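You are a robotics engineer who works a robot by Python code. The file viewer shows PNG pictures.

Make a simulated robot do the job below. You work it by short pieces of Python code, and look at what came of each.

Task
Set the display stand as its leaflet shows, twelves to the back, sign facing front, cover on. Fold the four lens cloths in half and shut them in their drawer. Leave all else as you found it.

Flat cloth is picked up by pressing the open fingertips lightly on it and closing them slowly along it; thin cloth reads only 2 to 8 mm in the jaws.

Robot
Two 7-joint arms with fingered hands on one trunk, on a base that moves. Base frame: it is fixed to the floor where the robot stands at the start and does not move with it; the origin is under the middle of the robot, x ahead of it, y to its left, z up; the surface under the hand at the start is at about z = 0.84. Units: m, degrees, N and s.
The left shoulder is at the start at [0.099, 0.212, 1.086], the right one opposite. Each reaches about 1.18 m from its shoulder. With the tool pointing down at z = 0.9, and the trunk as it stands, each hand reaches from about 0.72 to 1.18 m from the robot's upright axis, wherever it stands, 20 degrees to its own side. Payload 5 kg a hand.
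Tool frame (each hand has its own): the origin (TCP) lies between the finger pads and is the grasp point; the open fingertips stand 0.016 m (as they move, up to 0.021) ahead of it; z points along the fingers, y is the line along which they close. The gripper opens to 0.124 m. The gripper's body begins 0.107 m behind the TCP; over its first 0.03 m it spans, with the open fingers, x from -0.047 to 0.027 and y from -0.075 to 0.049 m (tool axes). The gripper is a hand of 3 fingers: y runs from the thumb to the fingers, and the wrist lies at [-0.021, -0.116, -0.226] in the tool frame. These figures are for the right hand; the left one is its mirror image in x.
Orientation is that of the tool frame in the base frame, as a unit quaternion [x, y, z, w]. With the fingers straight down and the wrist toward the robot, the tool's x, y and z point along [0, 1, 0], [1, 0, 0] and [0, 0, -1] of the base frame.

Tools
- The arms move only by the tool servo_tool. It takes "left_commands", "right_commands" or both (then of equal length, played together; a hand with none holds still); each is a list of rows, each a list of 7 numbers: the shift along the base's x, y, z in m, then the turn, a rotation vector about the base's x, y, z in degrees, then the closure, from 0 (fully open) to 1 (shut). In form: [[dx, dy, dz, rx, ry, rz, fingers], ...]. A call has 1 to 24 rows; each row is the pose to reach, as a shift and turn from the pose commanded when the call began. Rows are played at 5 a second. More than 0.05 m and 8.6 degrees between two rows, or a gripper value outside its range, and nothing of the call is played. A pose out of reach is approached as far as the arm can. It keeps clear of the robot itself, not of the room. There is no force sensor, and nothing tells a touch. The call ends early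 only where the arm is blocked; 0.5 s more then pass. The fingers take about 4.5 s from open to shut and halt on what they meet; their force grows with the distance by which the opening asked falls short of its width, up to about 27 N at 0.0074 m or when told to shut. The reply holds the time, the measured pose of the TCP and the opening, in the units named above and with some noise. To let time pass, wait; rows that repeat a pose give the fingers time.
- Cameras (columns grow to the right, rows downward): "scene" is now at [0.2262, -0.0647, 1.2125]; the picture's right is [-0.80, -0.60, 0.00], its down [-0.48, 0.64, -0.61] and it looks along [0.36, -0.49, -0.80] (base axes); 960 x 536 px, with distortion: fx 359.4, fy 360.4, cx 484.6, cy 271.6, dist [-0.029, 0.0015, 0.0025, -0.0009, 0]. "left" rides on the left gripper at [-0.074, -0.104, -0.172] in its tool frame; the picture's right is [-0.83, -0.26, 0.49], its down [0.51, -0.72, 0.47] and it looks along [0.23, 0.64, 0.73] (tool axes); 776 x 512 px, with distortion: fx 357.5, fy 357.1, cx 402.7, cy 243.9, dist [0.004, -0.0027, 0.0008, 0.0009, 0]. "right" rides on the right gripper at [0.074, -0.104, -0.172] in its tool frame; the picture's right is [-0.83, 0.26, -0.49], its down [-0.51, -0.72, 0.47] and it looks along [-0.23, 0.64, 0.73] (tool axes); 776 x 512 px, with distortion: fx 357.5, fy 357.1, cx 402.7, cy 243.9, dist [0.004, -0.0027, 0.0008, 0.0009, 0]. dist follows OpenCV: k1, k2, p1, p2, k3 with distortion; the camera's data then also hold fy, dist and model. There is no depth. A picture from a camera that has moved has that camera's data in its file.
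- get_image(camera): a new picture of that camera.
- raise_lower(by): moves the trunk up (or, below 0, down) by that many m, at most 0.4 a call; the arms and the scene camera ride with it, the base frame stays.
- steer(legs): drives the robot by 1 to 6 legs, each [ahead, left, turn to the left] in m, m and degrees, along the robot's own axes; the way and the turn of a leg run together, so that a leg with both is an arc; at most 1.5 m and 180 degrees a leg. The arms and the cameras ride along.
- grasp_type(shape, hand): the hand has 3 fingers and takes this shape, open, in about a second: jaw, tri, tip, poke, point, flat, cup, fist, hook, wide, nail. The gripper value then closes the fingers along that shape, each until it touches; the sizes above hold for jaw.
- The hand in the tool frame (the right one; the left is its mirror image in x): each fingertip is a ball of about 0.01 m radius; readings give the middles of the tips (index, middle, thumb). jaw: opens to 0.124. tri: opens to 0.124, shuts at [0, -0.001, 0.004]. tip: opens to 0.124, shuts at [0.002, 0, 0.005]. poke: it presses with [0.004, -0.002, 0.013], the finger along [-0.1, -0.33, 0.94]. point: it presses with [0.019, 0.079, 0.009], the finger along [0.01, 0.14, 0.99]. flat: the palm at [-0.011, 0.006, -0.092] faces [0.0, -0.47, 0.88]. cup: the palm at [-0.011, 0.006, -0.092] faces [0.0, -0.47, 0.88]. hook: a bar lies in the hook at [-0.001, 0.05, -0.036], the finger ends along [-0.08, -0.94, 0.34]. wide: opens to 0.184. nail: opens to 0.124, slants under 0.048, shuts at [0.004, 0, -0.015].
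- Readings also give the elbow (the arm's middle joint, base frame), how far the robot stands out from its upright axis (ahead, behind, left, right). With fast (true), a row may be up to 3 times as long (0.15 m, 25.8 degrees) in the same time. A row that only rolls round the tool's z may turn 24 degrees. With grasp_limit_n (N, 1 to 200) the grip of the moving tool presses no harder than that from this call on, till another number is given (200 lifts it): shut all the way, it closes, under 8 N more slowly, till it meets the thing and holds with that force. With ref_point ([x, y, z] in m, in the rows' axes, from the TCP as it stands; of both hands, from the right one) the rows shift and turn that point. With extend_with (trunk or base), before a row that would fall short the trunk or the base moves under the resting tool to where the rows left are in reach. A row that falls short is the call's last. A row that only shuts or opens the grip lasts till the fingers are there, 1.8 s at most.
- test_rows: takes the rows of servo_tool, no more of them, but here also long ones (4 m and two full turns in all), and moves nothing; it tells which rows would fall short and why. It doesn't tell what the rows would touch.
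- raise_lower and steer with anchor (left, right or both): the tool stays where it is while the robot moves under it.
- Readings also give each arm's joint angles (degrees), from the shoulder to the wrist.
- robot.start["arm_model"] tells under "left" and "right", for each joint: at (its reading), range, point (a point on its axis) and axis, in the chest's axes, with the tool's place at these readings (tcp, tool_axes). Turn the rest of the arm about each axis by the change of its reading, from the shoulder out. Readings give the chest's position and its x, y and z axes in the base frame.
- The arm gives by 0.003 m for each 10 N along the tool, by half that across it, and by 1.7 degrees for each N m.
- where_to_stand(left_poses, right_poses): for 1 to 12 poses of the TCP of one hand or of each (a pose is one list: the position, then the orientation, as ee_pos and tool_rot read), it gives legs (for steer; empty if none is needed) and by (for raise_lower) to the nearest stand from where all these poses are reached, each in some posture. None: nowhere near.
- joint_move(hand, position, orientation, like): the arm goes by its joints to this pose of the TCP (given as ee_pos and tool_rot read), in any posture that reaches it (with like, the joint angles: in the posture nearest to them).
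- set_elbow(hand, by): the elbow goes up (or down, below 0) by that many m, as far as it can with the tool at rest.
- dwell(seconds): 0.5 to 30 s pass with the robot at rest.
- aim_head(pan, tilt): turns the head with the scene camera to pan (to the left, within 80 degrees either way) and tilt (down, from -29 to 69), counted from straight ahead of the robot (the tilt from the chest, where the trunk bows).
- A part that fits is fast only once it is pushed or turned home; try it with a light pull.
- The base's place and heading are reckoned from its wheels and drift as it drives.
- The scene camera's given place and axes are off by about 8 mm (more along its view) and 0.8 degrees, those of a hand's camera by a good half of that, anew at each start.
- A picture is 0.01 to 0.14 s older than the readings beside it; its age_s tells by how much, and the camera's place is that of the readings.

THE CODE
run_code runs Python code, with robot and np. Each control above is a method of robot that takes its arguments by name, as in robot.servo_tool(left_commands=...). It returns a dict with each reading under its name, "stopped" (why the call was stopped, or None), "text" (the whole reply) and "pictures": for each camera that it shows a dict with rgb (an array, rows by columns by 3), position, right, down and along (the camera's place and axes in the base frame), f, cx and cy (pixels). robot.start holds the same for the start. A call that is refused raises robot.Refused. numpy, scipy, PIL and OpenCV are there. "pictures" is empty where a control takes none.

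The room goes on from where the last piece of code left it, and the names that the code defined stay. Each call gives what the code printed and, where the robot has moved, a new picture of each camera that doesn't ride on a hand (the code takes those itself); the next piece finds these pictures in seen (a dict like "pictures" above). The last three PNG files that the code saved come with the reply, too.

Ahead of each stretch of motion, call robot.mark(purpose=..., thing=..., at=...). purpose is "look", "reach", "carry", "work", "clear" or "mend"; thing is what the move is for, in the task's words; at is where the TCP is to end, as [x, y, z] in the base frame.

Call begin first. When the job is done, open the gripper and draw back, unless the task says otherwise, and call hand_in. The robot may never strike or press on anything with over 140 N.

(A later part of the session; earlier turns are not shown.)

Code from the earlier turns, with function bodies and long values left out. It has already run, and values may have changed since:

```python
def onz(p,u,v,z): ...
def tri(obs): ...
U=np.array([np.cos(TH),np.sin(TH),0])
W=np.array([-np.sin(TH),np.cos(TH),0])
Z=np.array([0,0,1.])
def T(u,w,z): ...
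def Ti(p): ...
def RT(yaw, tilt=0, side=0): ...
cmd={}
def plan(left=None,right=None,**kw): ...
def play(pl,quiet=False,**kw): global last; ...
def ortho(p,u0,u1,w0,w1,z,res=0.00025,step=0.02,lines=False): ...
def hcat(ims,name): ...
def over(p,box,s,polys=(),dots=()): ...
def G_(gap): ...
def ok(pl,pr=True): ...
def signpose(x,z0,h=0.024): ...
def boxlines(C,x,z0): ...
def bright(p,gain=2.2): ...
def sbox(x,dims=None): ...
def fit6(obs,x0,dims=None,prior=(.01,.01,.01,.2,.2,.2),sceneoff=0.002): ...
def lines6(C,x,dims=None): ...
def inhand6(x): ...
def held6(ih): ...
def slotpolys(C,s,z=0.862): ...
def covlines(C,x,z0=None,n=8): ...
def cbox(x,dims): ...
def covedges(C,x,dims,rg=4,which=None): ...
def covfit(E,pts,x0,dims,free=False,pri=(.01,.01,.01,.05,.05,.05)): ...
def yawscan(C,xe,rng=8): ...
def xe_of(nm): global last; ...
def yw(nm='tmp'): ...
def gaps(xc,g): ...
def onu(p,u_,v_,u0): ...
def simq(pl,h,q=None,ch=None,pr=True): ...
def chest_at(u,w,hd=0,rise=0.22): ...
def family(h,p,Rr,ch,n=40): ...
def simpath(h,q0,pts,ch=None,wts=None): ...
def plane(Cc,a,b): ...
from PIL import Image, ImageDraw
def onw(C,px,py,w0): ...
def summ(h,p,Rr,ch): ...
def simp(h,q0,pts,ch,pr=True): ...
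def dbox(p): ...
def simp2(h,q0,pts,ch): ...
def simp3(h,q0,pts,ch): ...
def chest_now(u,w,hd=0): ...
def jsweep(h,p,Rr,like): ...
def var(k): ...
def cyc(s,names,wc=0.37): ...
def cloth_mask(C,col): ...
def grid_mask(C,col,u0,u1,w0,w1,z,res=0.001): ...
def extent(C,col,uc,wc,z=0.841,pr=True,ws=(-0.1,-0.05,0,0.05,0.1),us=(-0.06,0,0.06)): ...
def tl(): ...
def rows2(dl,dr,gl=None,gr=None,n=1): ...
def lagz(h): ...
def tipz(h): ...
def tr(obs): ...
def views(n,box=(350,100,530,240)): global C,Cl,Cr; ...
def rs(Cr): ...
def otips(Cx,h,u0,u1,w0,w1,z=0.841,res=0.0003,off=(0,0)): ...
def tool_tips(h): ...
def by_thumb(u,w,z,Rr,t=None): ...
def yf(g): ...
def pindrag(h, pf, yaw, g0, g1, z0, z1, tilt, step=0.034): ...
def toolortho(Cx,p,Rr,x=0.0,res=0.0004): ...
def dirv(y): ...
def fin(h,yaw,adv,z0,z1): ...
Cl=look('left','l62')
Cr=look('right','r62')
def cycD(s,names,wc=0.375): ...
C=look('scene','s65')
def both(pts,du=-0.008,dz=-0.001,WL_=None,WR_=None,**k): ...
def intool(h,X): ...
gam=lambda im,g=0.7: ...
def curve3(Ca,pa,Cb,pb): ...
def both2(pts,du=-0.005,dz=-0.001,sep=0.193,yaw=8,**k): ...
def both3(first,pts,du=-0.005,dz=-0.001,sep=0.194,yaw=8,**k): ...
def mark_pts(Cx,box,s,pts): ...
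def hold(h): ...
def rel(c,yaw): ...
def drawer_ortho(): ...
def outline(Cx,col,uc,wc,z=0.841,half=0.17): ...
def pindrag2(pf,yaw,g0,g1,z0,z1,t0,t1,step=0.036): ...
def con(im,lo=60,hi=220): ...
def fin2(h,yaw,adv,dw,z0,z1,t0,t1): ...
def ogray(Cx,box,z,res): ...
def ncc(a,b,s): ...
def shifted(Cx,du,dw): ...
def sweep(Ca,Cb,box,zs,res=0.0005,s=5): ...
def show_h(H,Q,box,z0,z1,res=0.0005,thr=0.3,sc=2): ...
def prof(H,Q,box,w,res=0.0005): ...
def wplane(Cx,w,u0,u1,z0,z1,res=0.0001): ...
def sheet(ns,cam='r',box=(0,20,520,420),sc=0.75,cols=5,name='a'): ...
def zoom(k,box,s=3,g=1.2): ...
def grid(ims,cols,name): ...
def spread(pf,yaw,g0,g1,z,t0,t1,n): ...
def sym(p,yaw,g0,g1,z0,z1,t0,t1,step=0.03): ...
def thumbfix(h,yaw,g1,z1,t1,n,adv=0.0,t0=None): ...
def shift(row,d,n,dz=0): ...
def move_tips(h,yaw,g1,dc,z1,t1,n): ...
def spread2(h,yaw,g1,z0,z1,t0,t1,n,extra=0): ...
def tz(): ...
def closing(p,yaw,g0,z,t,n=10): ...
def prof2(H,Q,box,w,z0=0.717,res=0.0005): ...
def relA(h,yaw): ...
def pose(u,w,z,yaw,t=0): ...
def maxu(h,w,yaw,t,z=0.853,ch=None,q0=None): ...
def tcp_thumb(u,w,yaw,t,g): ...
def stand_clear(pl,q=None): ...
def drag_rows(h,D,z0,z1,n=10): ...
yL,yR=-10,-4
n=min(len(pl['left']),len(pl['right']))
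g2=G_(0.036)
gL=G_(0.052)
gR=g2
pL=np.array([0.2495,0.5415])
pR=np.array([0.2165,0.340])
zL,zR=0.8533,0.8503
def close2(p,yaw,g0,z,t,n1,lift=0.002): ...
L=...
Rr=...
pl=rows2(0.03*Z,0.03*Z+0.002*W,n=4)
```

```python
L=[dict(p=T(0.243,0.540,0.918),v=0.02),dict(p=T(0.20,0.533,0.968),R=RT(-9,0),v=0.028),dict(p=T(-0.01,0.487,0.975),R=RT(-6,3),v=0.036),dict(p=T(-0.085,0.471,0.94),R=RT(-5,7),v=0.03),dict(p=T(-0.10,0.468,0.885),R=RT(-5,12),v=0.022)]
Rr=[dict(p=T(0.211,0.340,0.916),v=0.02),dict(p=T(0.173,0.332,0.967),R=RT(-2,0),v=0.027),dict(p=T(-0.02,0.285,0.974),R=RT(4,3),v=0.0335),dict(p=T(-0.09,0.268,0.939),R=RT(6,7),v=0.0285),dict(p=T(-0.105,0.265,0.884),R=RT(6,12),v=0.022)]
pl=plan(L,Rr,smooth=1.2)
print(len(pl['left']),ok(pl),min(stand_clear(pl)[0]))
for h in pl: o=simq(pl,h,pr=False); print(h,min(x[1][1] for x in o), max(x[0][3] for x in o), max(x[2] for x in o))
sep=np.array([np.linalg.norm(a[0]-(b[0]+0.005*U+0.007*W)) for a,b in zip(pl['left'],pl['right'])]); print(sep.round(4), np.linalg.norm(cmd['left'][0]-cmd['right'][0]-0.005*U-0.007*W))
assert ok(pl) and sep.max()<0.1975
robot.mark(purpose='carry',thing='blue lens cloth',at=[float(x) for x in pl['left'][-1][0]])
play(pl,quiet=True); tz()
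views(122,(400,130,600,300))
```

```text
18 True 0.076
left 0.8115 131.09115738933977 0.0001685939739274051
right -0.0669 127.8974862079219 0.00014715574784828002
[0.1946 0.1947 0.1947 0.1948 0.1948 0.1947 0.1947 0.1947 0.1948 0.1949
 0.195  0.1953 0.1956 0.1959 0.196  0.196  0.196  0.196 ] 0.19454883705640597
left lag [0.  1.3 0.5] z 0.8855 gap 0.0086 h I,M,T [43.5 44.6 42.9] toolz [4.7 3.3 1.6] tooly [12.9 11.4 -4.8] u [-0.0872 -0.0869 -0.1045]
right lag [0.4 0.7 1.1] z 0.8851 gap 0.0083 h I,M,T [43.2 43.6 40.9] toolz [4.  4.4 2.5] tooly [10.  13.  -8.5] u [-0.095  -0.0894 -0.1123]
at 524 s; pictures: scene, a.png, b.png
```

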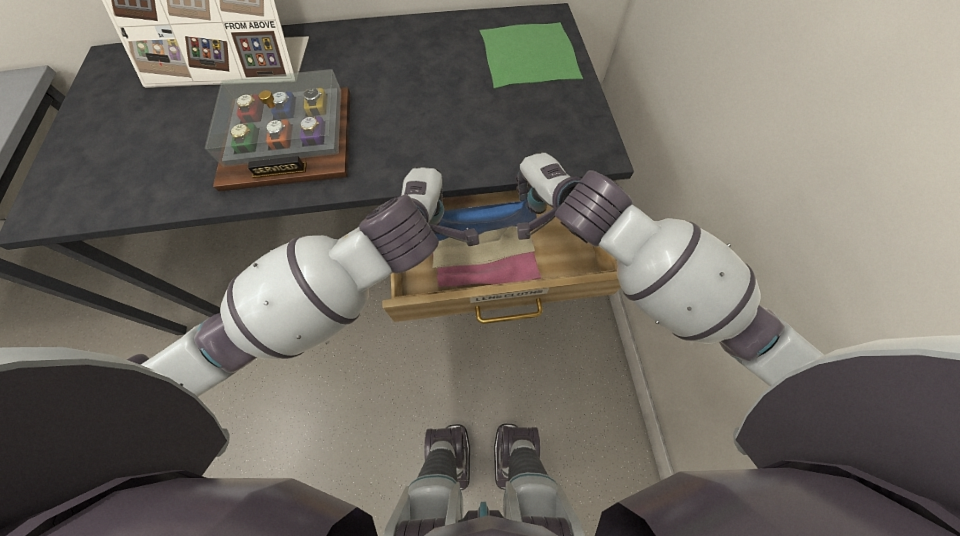

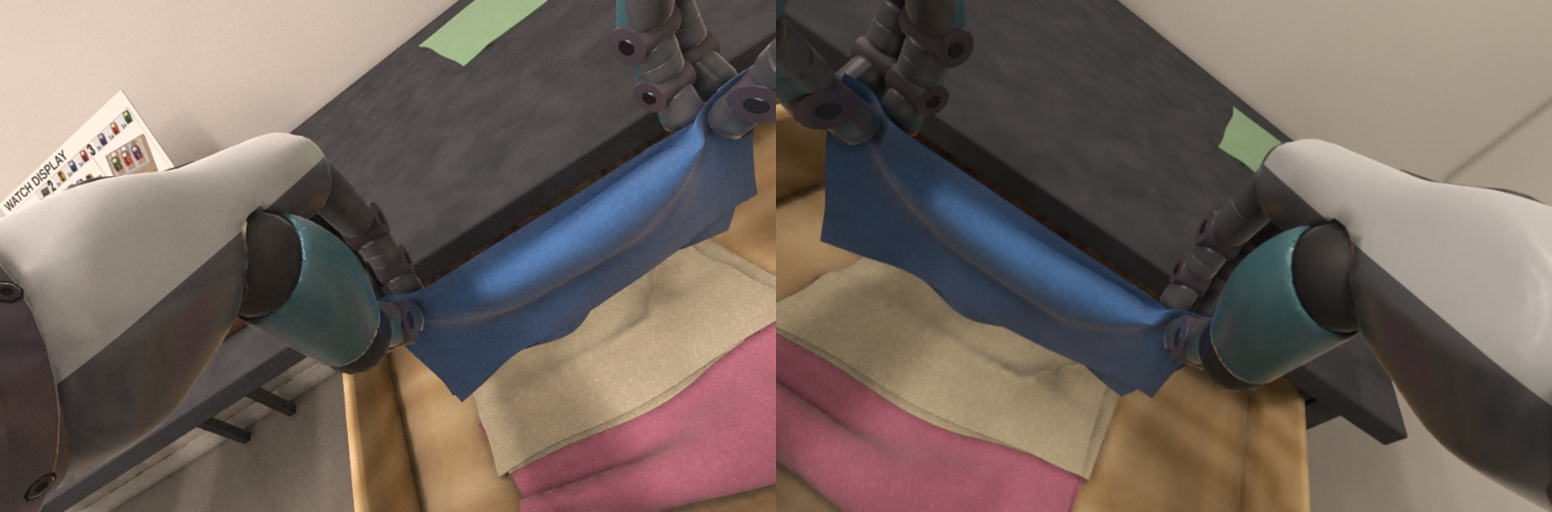

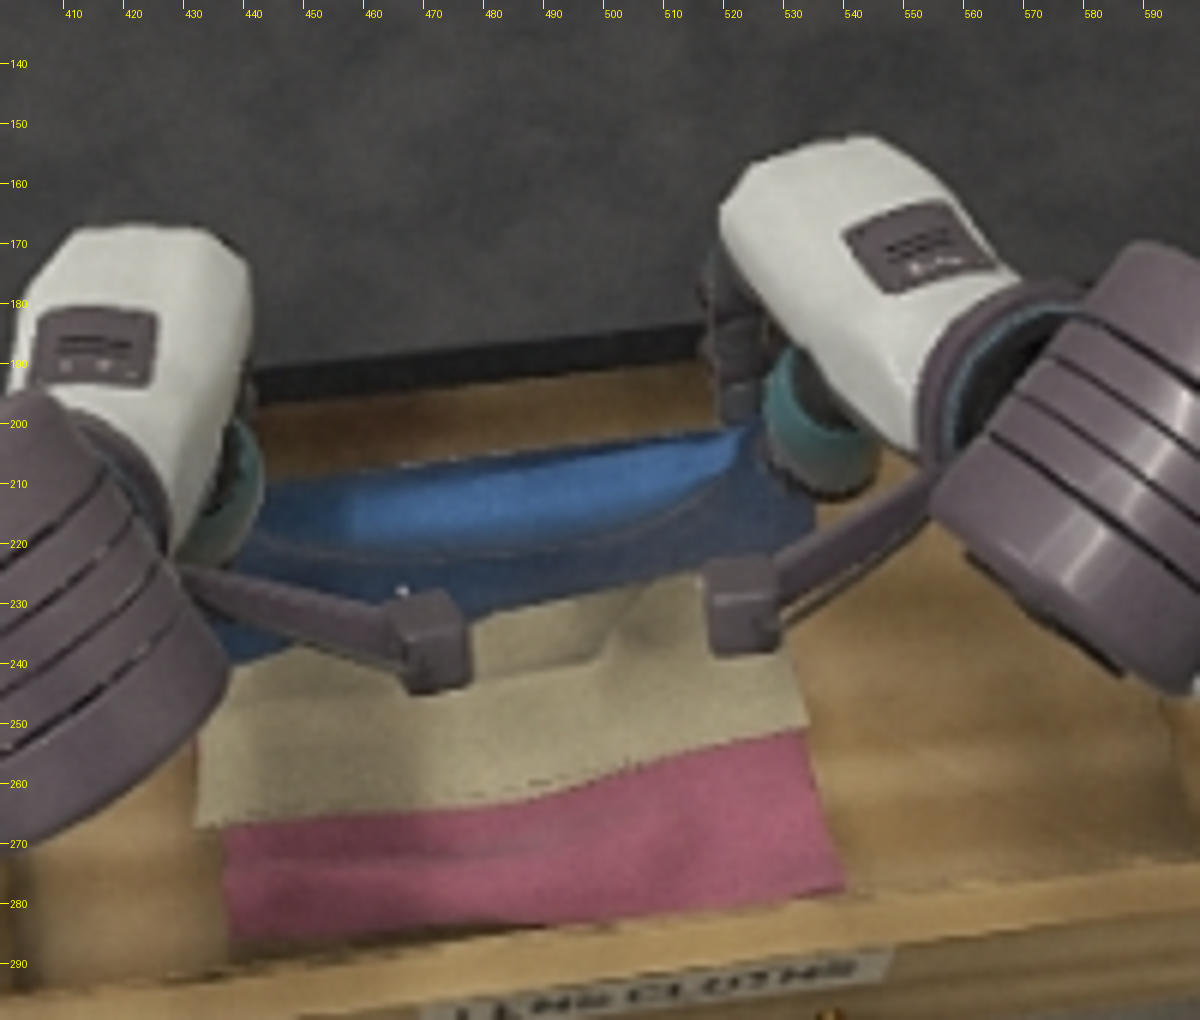

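```python
Cs=rs(Cr)
gam(over(Cl,(370,60,776,420),3),1.7).save('a.png'); gam(over(Cr,(20,60,440,420),3),1.7).save('b.png')
for a,b in (((462,401),(45,240)),((755,196),(376,397)),((728,231),(344,397))):
    X,e=tri([(Cl,*a),(Cs,*b)]); print(a,b,Ti(X),e)
```

```text
(462, 401) (45, 240) [-0.1133  0.482   0.7838] [[1.2, 2.0], [2.0, -2.0]]
(755, 196) (376, 397) [-0.0917  0.2399  0.788 ] [[-0.8, -0.7], [-0.4, 0.7]]
(728, 231) (344, 397) [-0.0904  0.2568  0.764 ] [[0.3, 0.2], [0.1, -0.3]]
at 524 s; pictures: a.png, b.png
```

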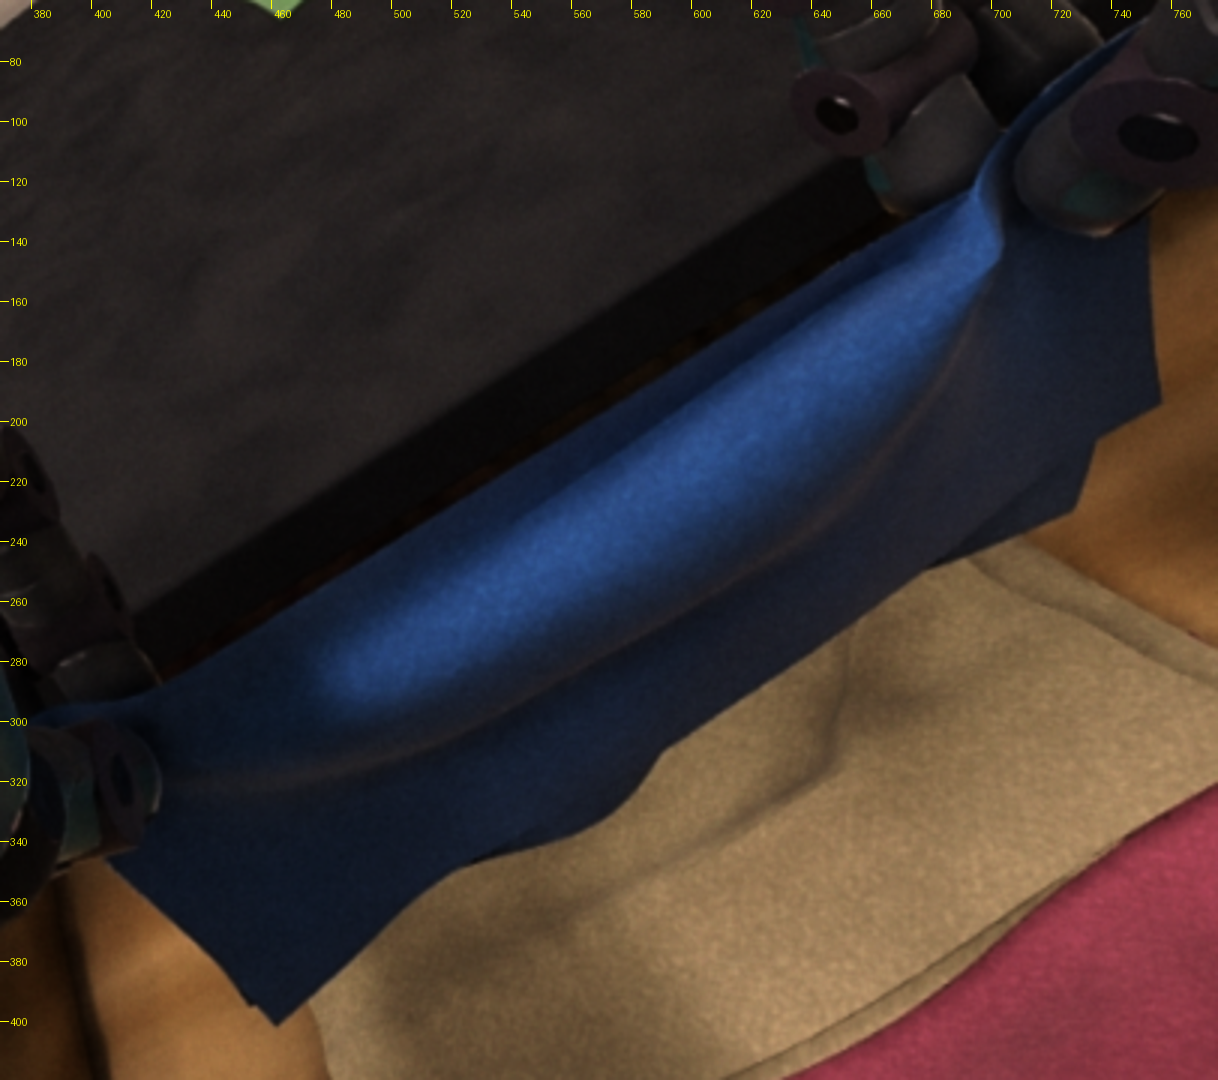

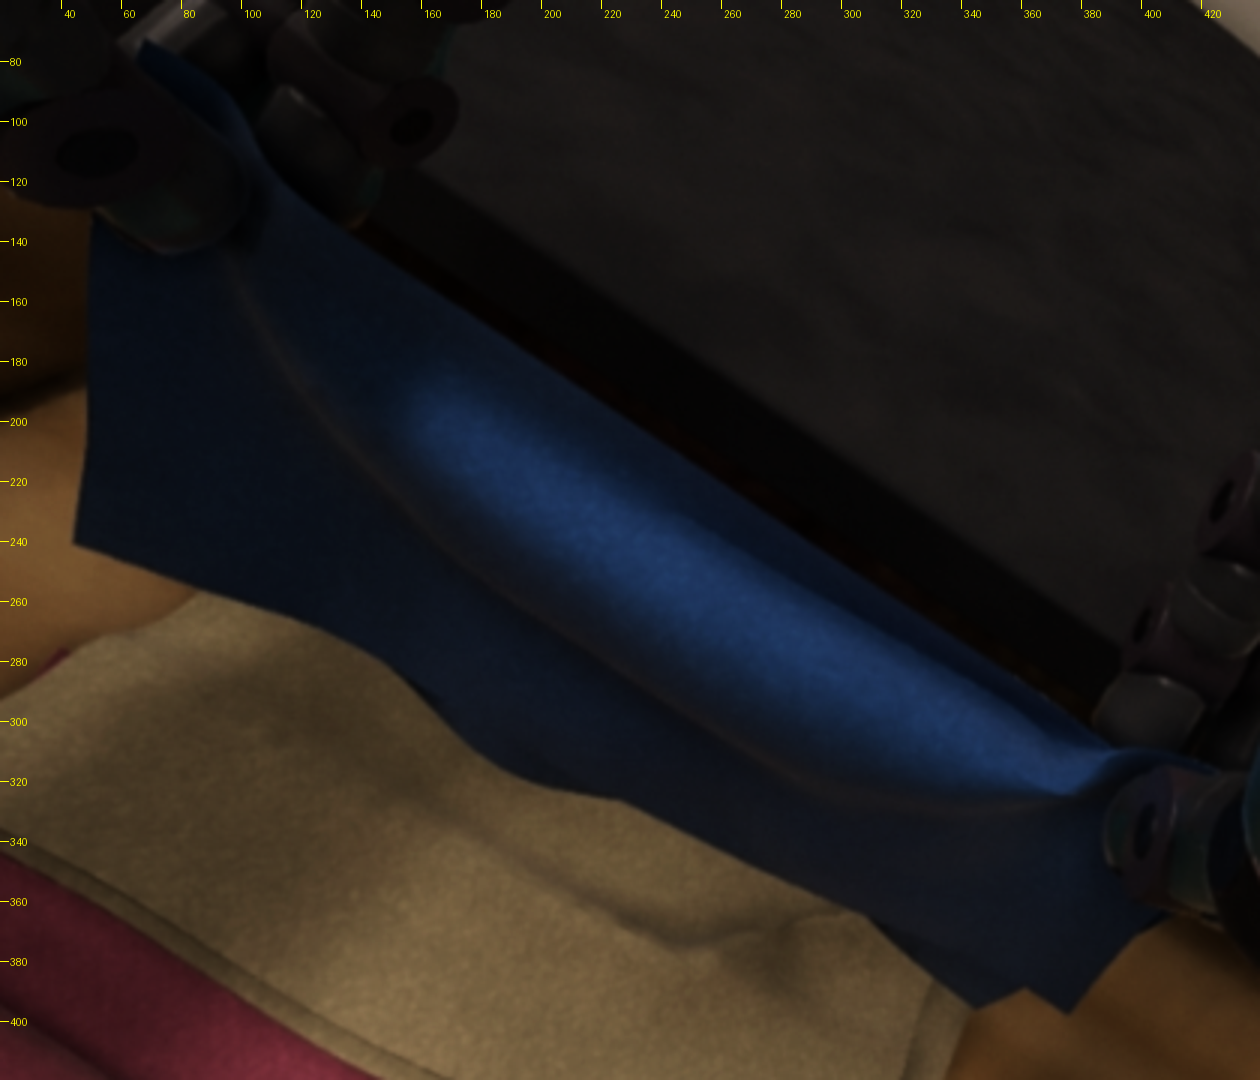

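```python
wl=0.470; wr=wl-0.203
Lp=[(-0.155,0.878,7,2.5),(-0.198,0.858,3,2.5),(-0.192,0.836,4,2),(-0.142,0.820,8,4.5)]
Rp=[(-0.160,0.879,7,2.5),(-0.203,0.861,3,2.5),(-0.197,0.841,4,2),(-0.147,0.826,8,4.5)]
pl=plan([dict(p=T(u,wl,z),R=RT(-5,t),n=n) for u,z,t,n in Lp],[dict(p=T(u,wr,z),R=RT(6,t),n=n) for u,z,t,n in Rp],smooth=0.7)
print(len(pl['left']),ok(pl))
for h in pl: o=simq(pl,h,pr=False); print(h,min(x[1][1] for x in o), max(x[0][3] for x in o), max(x[2] for x in o))
assert ok(pl)
robot.mark(purpose='carry',thing='blue lens cloth',at=[float(x) for x in T(-0.085,wl,0.756)])
play(pl,quiet=True); tz()
views(123,(400,150,600,310))
Cs=rs(Cr)
gam(over(Cl,(370,110,776,480),3),0.7).save('b.png'); gam(over(Cr,(0,110,420,480),3),0.7).save('c.png')
```

```text
13 True
left 0.907 134.69722008494344 0.00029463972622525286
right -0.0887 133.40931185004519 0.0002537073177059208
left lag [-1.2  1.   0.2] z 0.8202 gap 0.0086 h I,M,T [-22.7 -21.5 -22.1] toolz [4.7 3.3 1.6] tooly [12.9 11.4 -4.8] u [-0.1305 -0.1301 -0.1478]
right lag [-1.1  0.8  1. ] z 0.8270 gap 0.0079 h I,M,T [-15.6 -15.6 -16.6] toolz [4.  4.4 2.5] tooly [10.  13.  -8.5] u [-0.1387 -0.1332 -0.1561]
at 528 s; pictures: scene, a.png, b.png, c.png
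```

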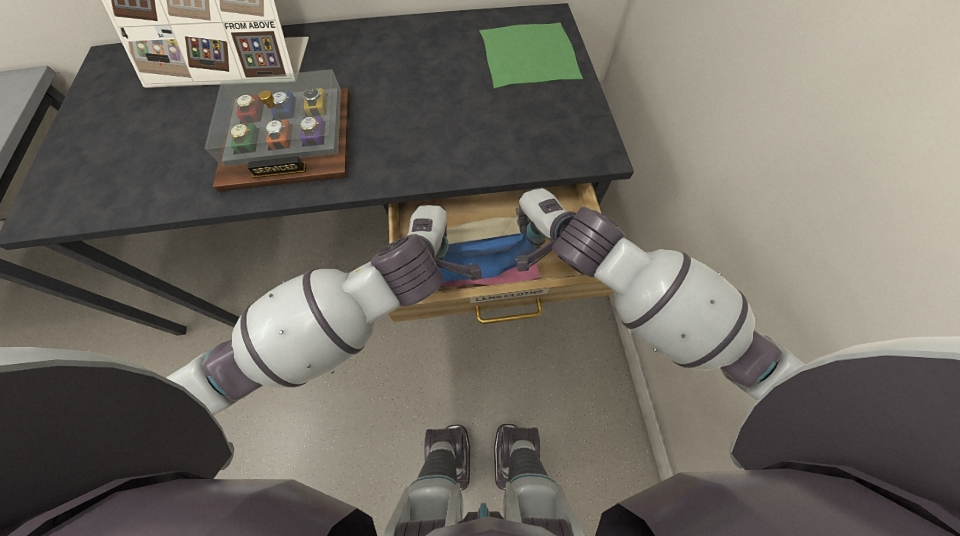

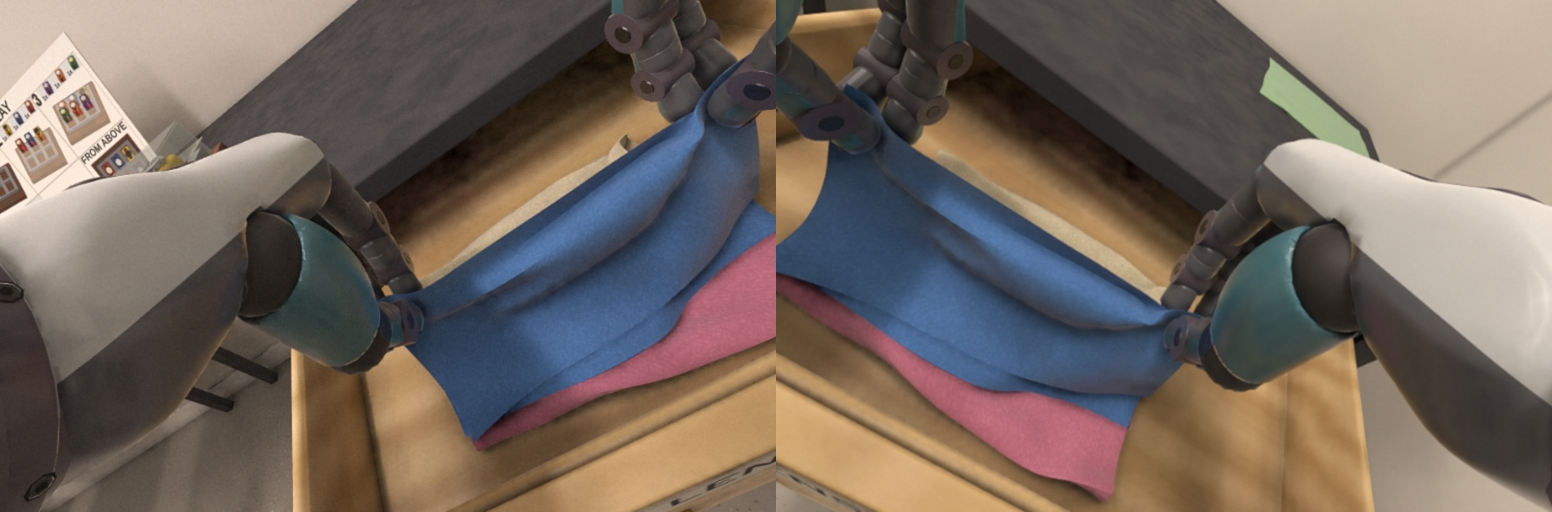

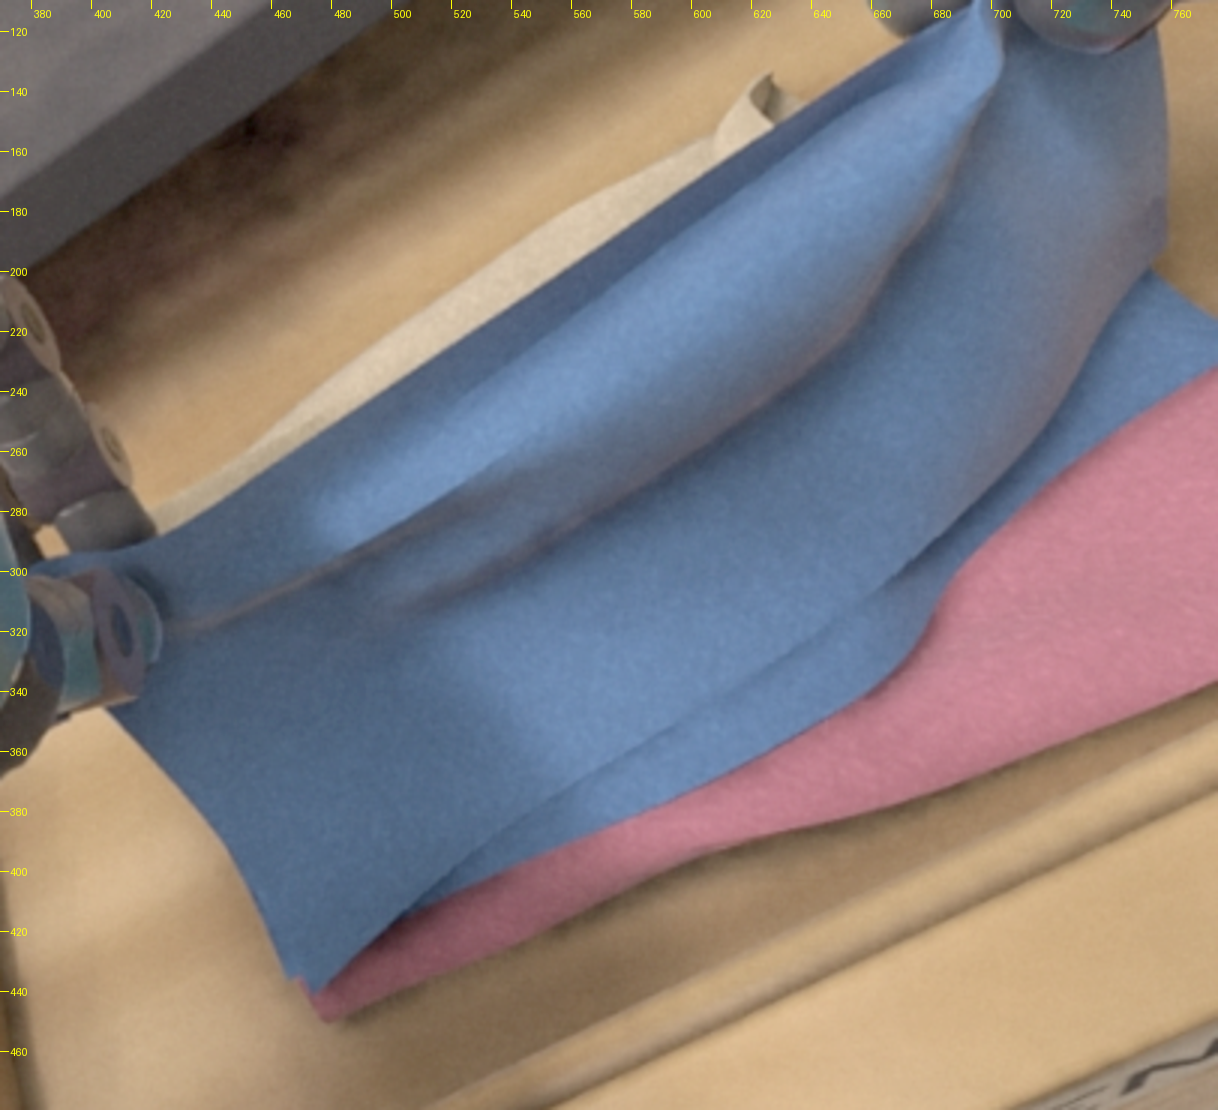

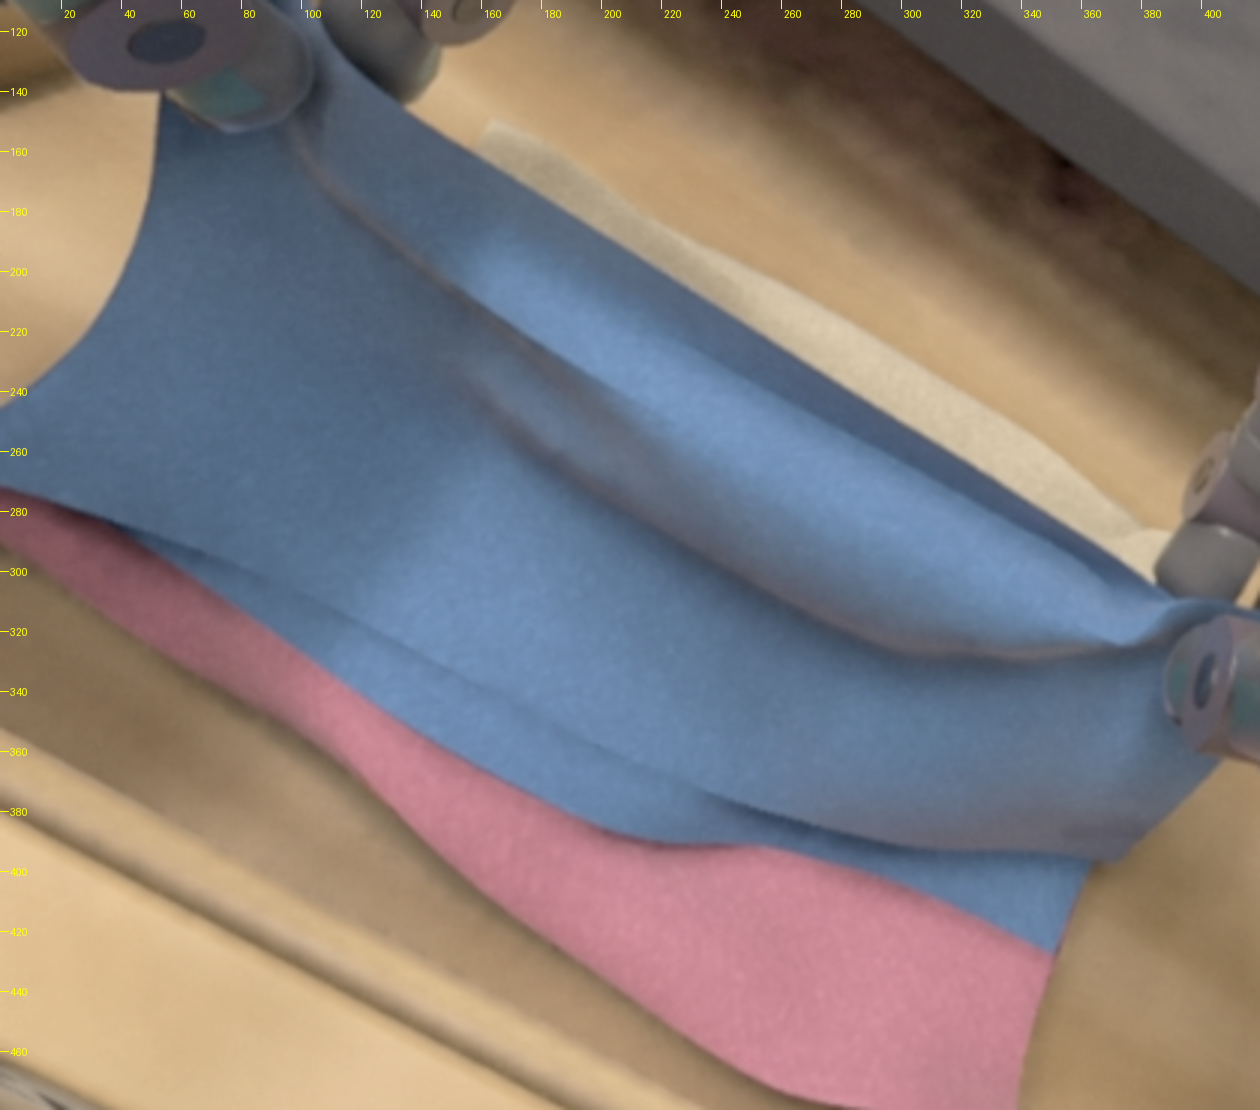

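```python
for a,b in (((758,192),(372,396)),((755,197),(366,397))):
    X,e=tri([(Cl,*a),(Cs,*b)]); print(a,b,Ti(X),e)
print('bottom edge r',[Ti(onz(Cs,u,v,0.726))[:2].tolist() for u,v in ((50,290),(130,350),(215,391),(260,392),(300,404),(351,427))])
print('top edge r',[Ti(onz(Cs,u,v,0.730))[:2].tolist() for u,v in ((0,272),(90,302),(170,343),(240,376),(300,391),(365,395))])
print('left corners',[Ti(onz(Cl,u,v,0.736))[:2].tolist() for u,v in ((466,436),(474,441))])
grid([zoom('l123',(676,130,776,280),6,0.6),zoom('r123',(310,330,410,480),6,0.6)],2,'a')
```

```text
(758, 192) (372, 396) [-0.1448  0.2458  0.7319] [[-1.5, -1.2], [-0.7, 1.4]]
(755, 197) (366, 397) [-0.1475  0.2501  0.7323] [[-0.7, -0.6], [-0.3, 0.7]]
bottom edge r [[-0.1887, 0.4557], [-0.1953, 0.3984], [-0.1919, 0.3434], [-0.1791, 0.3191], [-0.1728, 0.2913], [-0.1687, 0.2505]]
top edge r [[-0.1948, 0.4783], [-0.1849, 0.4342], [-0.1823, 0.3834], [-0.1783, 0.3361], [-0.167, 0.2963], [-0.1448, 0.2506]]
left corners [[-0.1896, 0.4867], [-0.1945, 0.4829]]
at 528 s; pictures: a.png
```

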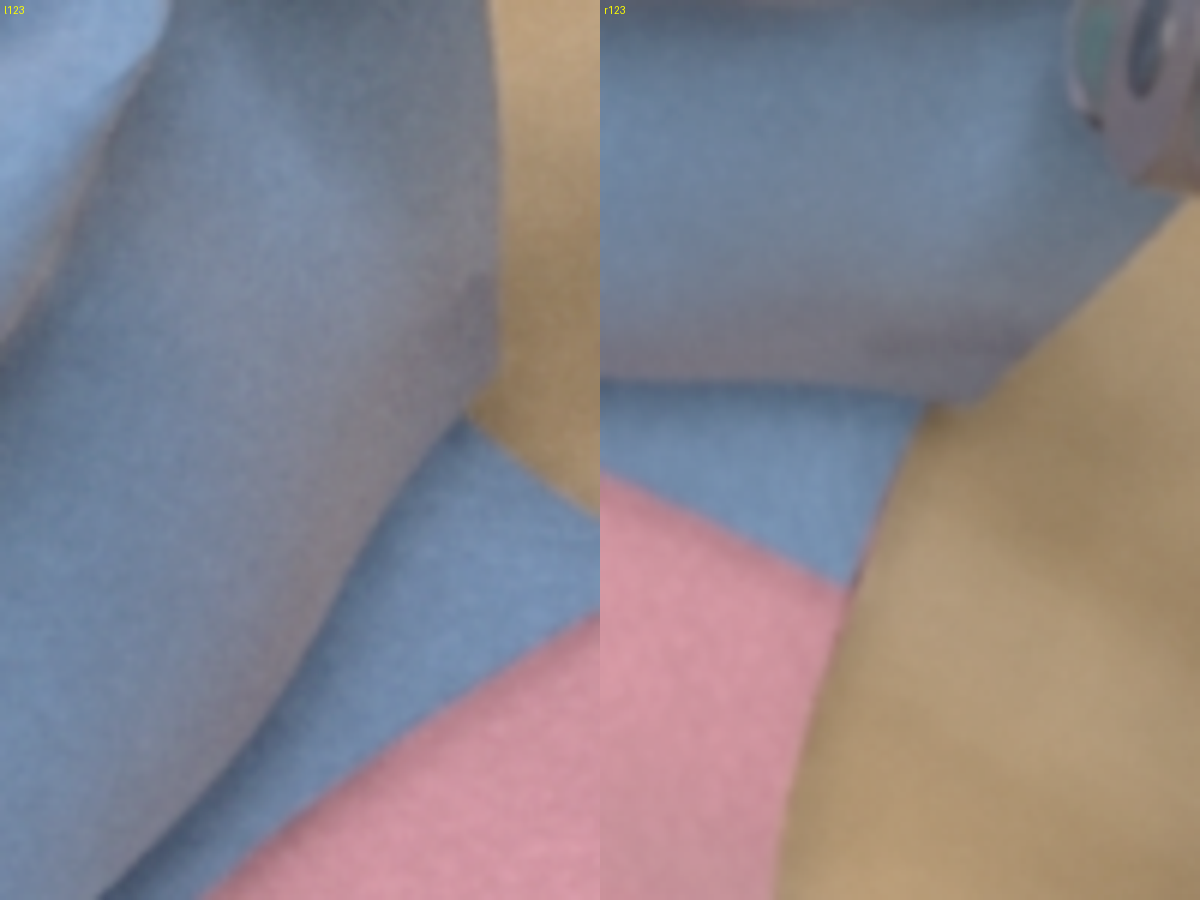

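```python
Lp=[(-0.148,0.822,8,2),(-0.153,0.822,8,2),(-0.150,0.817,8,2),(-0.138,0.807,8,2),(-0.113,0.783,9,3),(-0.089,0.757,10,3.5)]
Rp=[(-0.163,0.832,8,2),(-0.182,0.831,8,2),(-0.168,0.820,8,2),(-0.148,0.808,8,2),(-0.114,0.782,9,3),(-0.086,0.756,10,3.5)]
pl=plan([dict(p=T(u,wl,z),R=RT(-5,t),n=n) for u,z,t,n in Lp],[dict(p=T(u,wr+dw,z),R=RT(6,t),n=n) for (u,z,t,n),dw in zip(Rp,(0.002,0.004,0.003,0.002,0.001,0.001))],smooth=0.4)
sep=np.array([np.linalg.norm(a[0]-(b[0]+0.005*U+0.007*W)) for a,b in zip(pl['left'],pl['right'])]); print(sep.round(4))
assert ok(pl) and sep.max()<0.1975
robot.mark(purpose='work',thing='blue lens cloth',at=[float(x) for x in pl['left'][-1][0]])
play(pl,quiet=True); tz()
views(124,(400,150,600,310))
hcat([gam(Image.fromarray(Cl['rgb']),0.7),gam(Image.fromarray(Cr['rgb']),0.7)],'a')
```

```text
[0.1956 0.1948 0.1942 0.1938 0.1936 0.1935 0.1935 0.1938 0.1941 0.1944
 0.1947 0.195  0.1951 0.1951 0.1951 0.1952]
left lag [-0.3  1.7  0.8] z 0.7578 gap 0.0086 h I,M,T [-84.6 -83.4 -84.6] toolz [4.7 3.3 1.6] tooly [12.9 11.4 -4.8] u [-0.0764 -0.0762 -0.0938]
right lag [-0.1  0.2  1.9] z 0.7579 gap 0.0079 h I,M,T [-84.3 -84.2 -86. ] toolz [4.  4.4 2.5] tooly [10.  13.  -8.5] u [-0.0765 -0.071  -0.0939]
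at 531 s; pictures: scene, b.png, a.png
```

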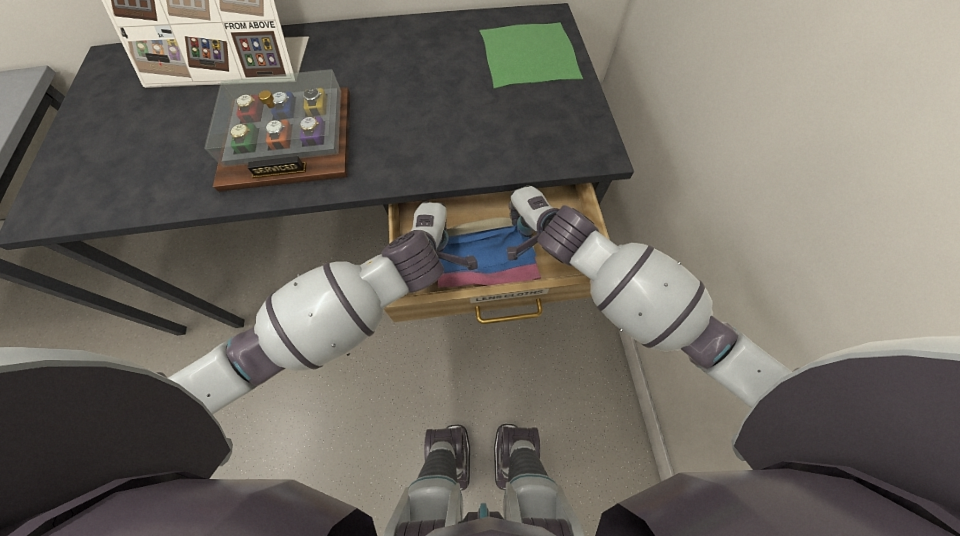

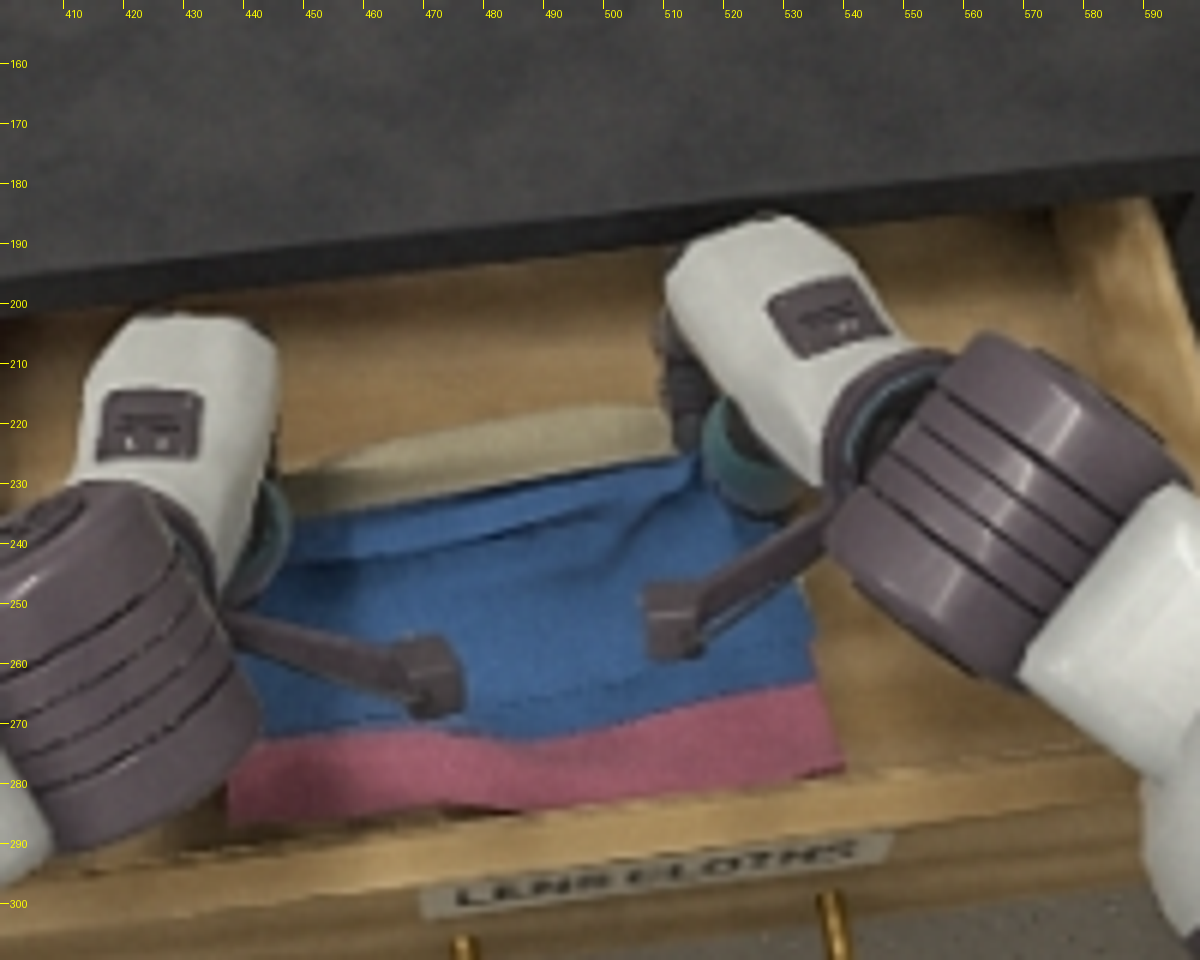

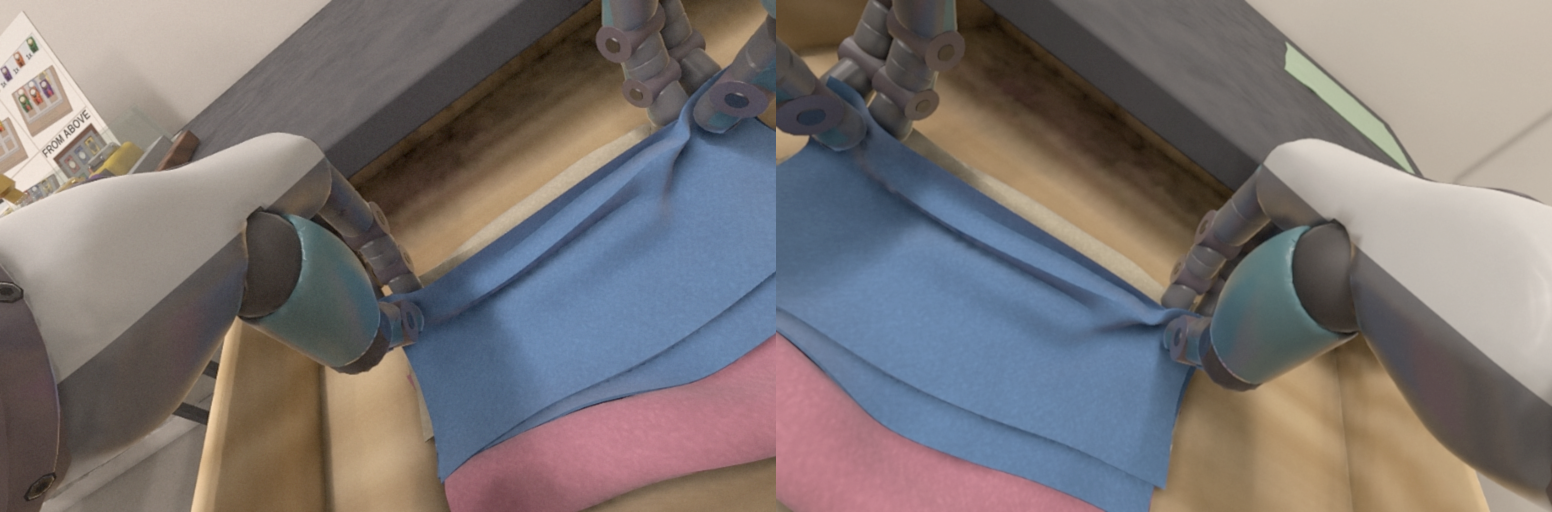

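```python
def relA2(h,yaw,adv):
    c=Ti(cmd[h][0])
    return [dict(p=T(c[0]+adv*0.5,c[1],c[2]-0.003),R=RT(yaw,14),g=0.93,n=2),dict(p=T(c[0]+adv,c[1],c[2]-0.002),R=RT(yaw,18),g=0.85,n=2),dict(p=T(c[0]+adv-0.005,c[1],c[2]+0.032),g=0.85,n=2.5),
            dict(p=T(c[0]-0.008,c[1],c[2]+0.085),R=RT(yaw,15),g=0.85,n=2),dict(p=T(-0.10,c[1],0.89),R=RT(yaw,12),g=0.85,n=2)]
pl=plan(relA2('left',-5,0.012),relA2('right',6,0.007),smooth=0.4)
assert ok(pl)
robot.mark(purpose='clear',thing='blue lens cloth',at=[float(x) for x in pl['left'][-1][0]])
play(pl,quiet=True); tz()
views(125,(400,170,600,310))
a=ortho(Cl,-0.245,-0.02,0.2,0.55,0.732,res=0.0003,step=0.02); b=ortho(rs(Cr),-0.245,-0.02,0.2,0.55,0.732,res=0.0003,step=0.02)
grid([gam(a,0.7),gam(b,0.7)],1,'c')
```

```text
left lag [-0.9  1.5  0.9] z 0.8909 gap 0.0180 h I,M,T [50.5 50.8 44. ] toolz [4.6 4.2 2.7] tooly [ 19.2  19.  -19.8] u [-0.082  -0.0802 -0.1195]
right lag [-0.7 -0.1  1.4] z 0.8914 gap 0.0173 h I,M,T [50.9 50.5 43. ] toolz [4.7 4.8 4.3] tooly [ 19.4  18.1 -19.9] u [-0.0817 -0.0805 -0.1193]
at 534 s; pictures: scene, a.png, b.png, c.png
```

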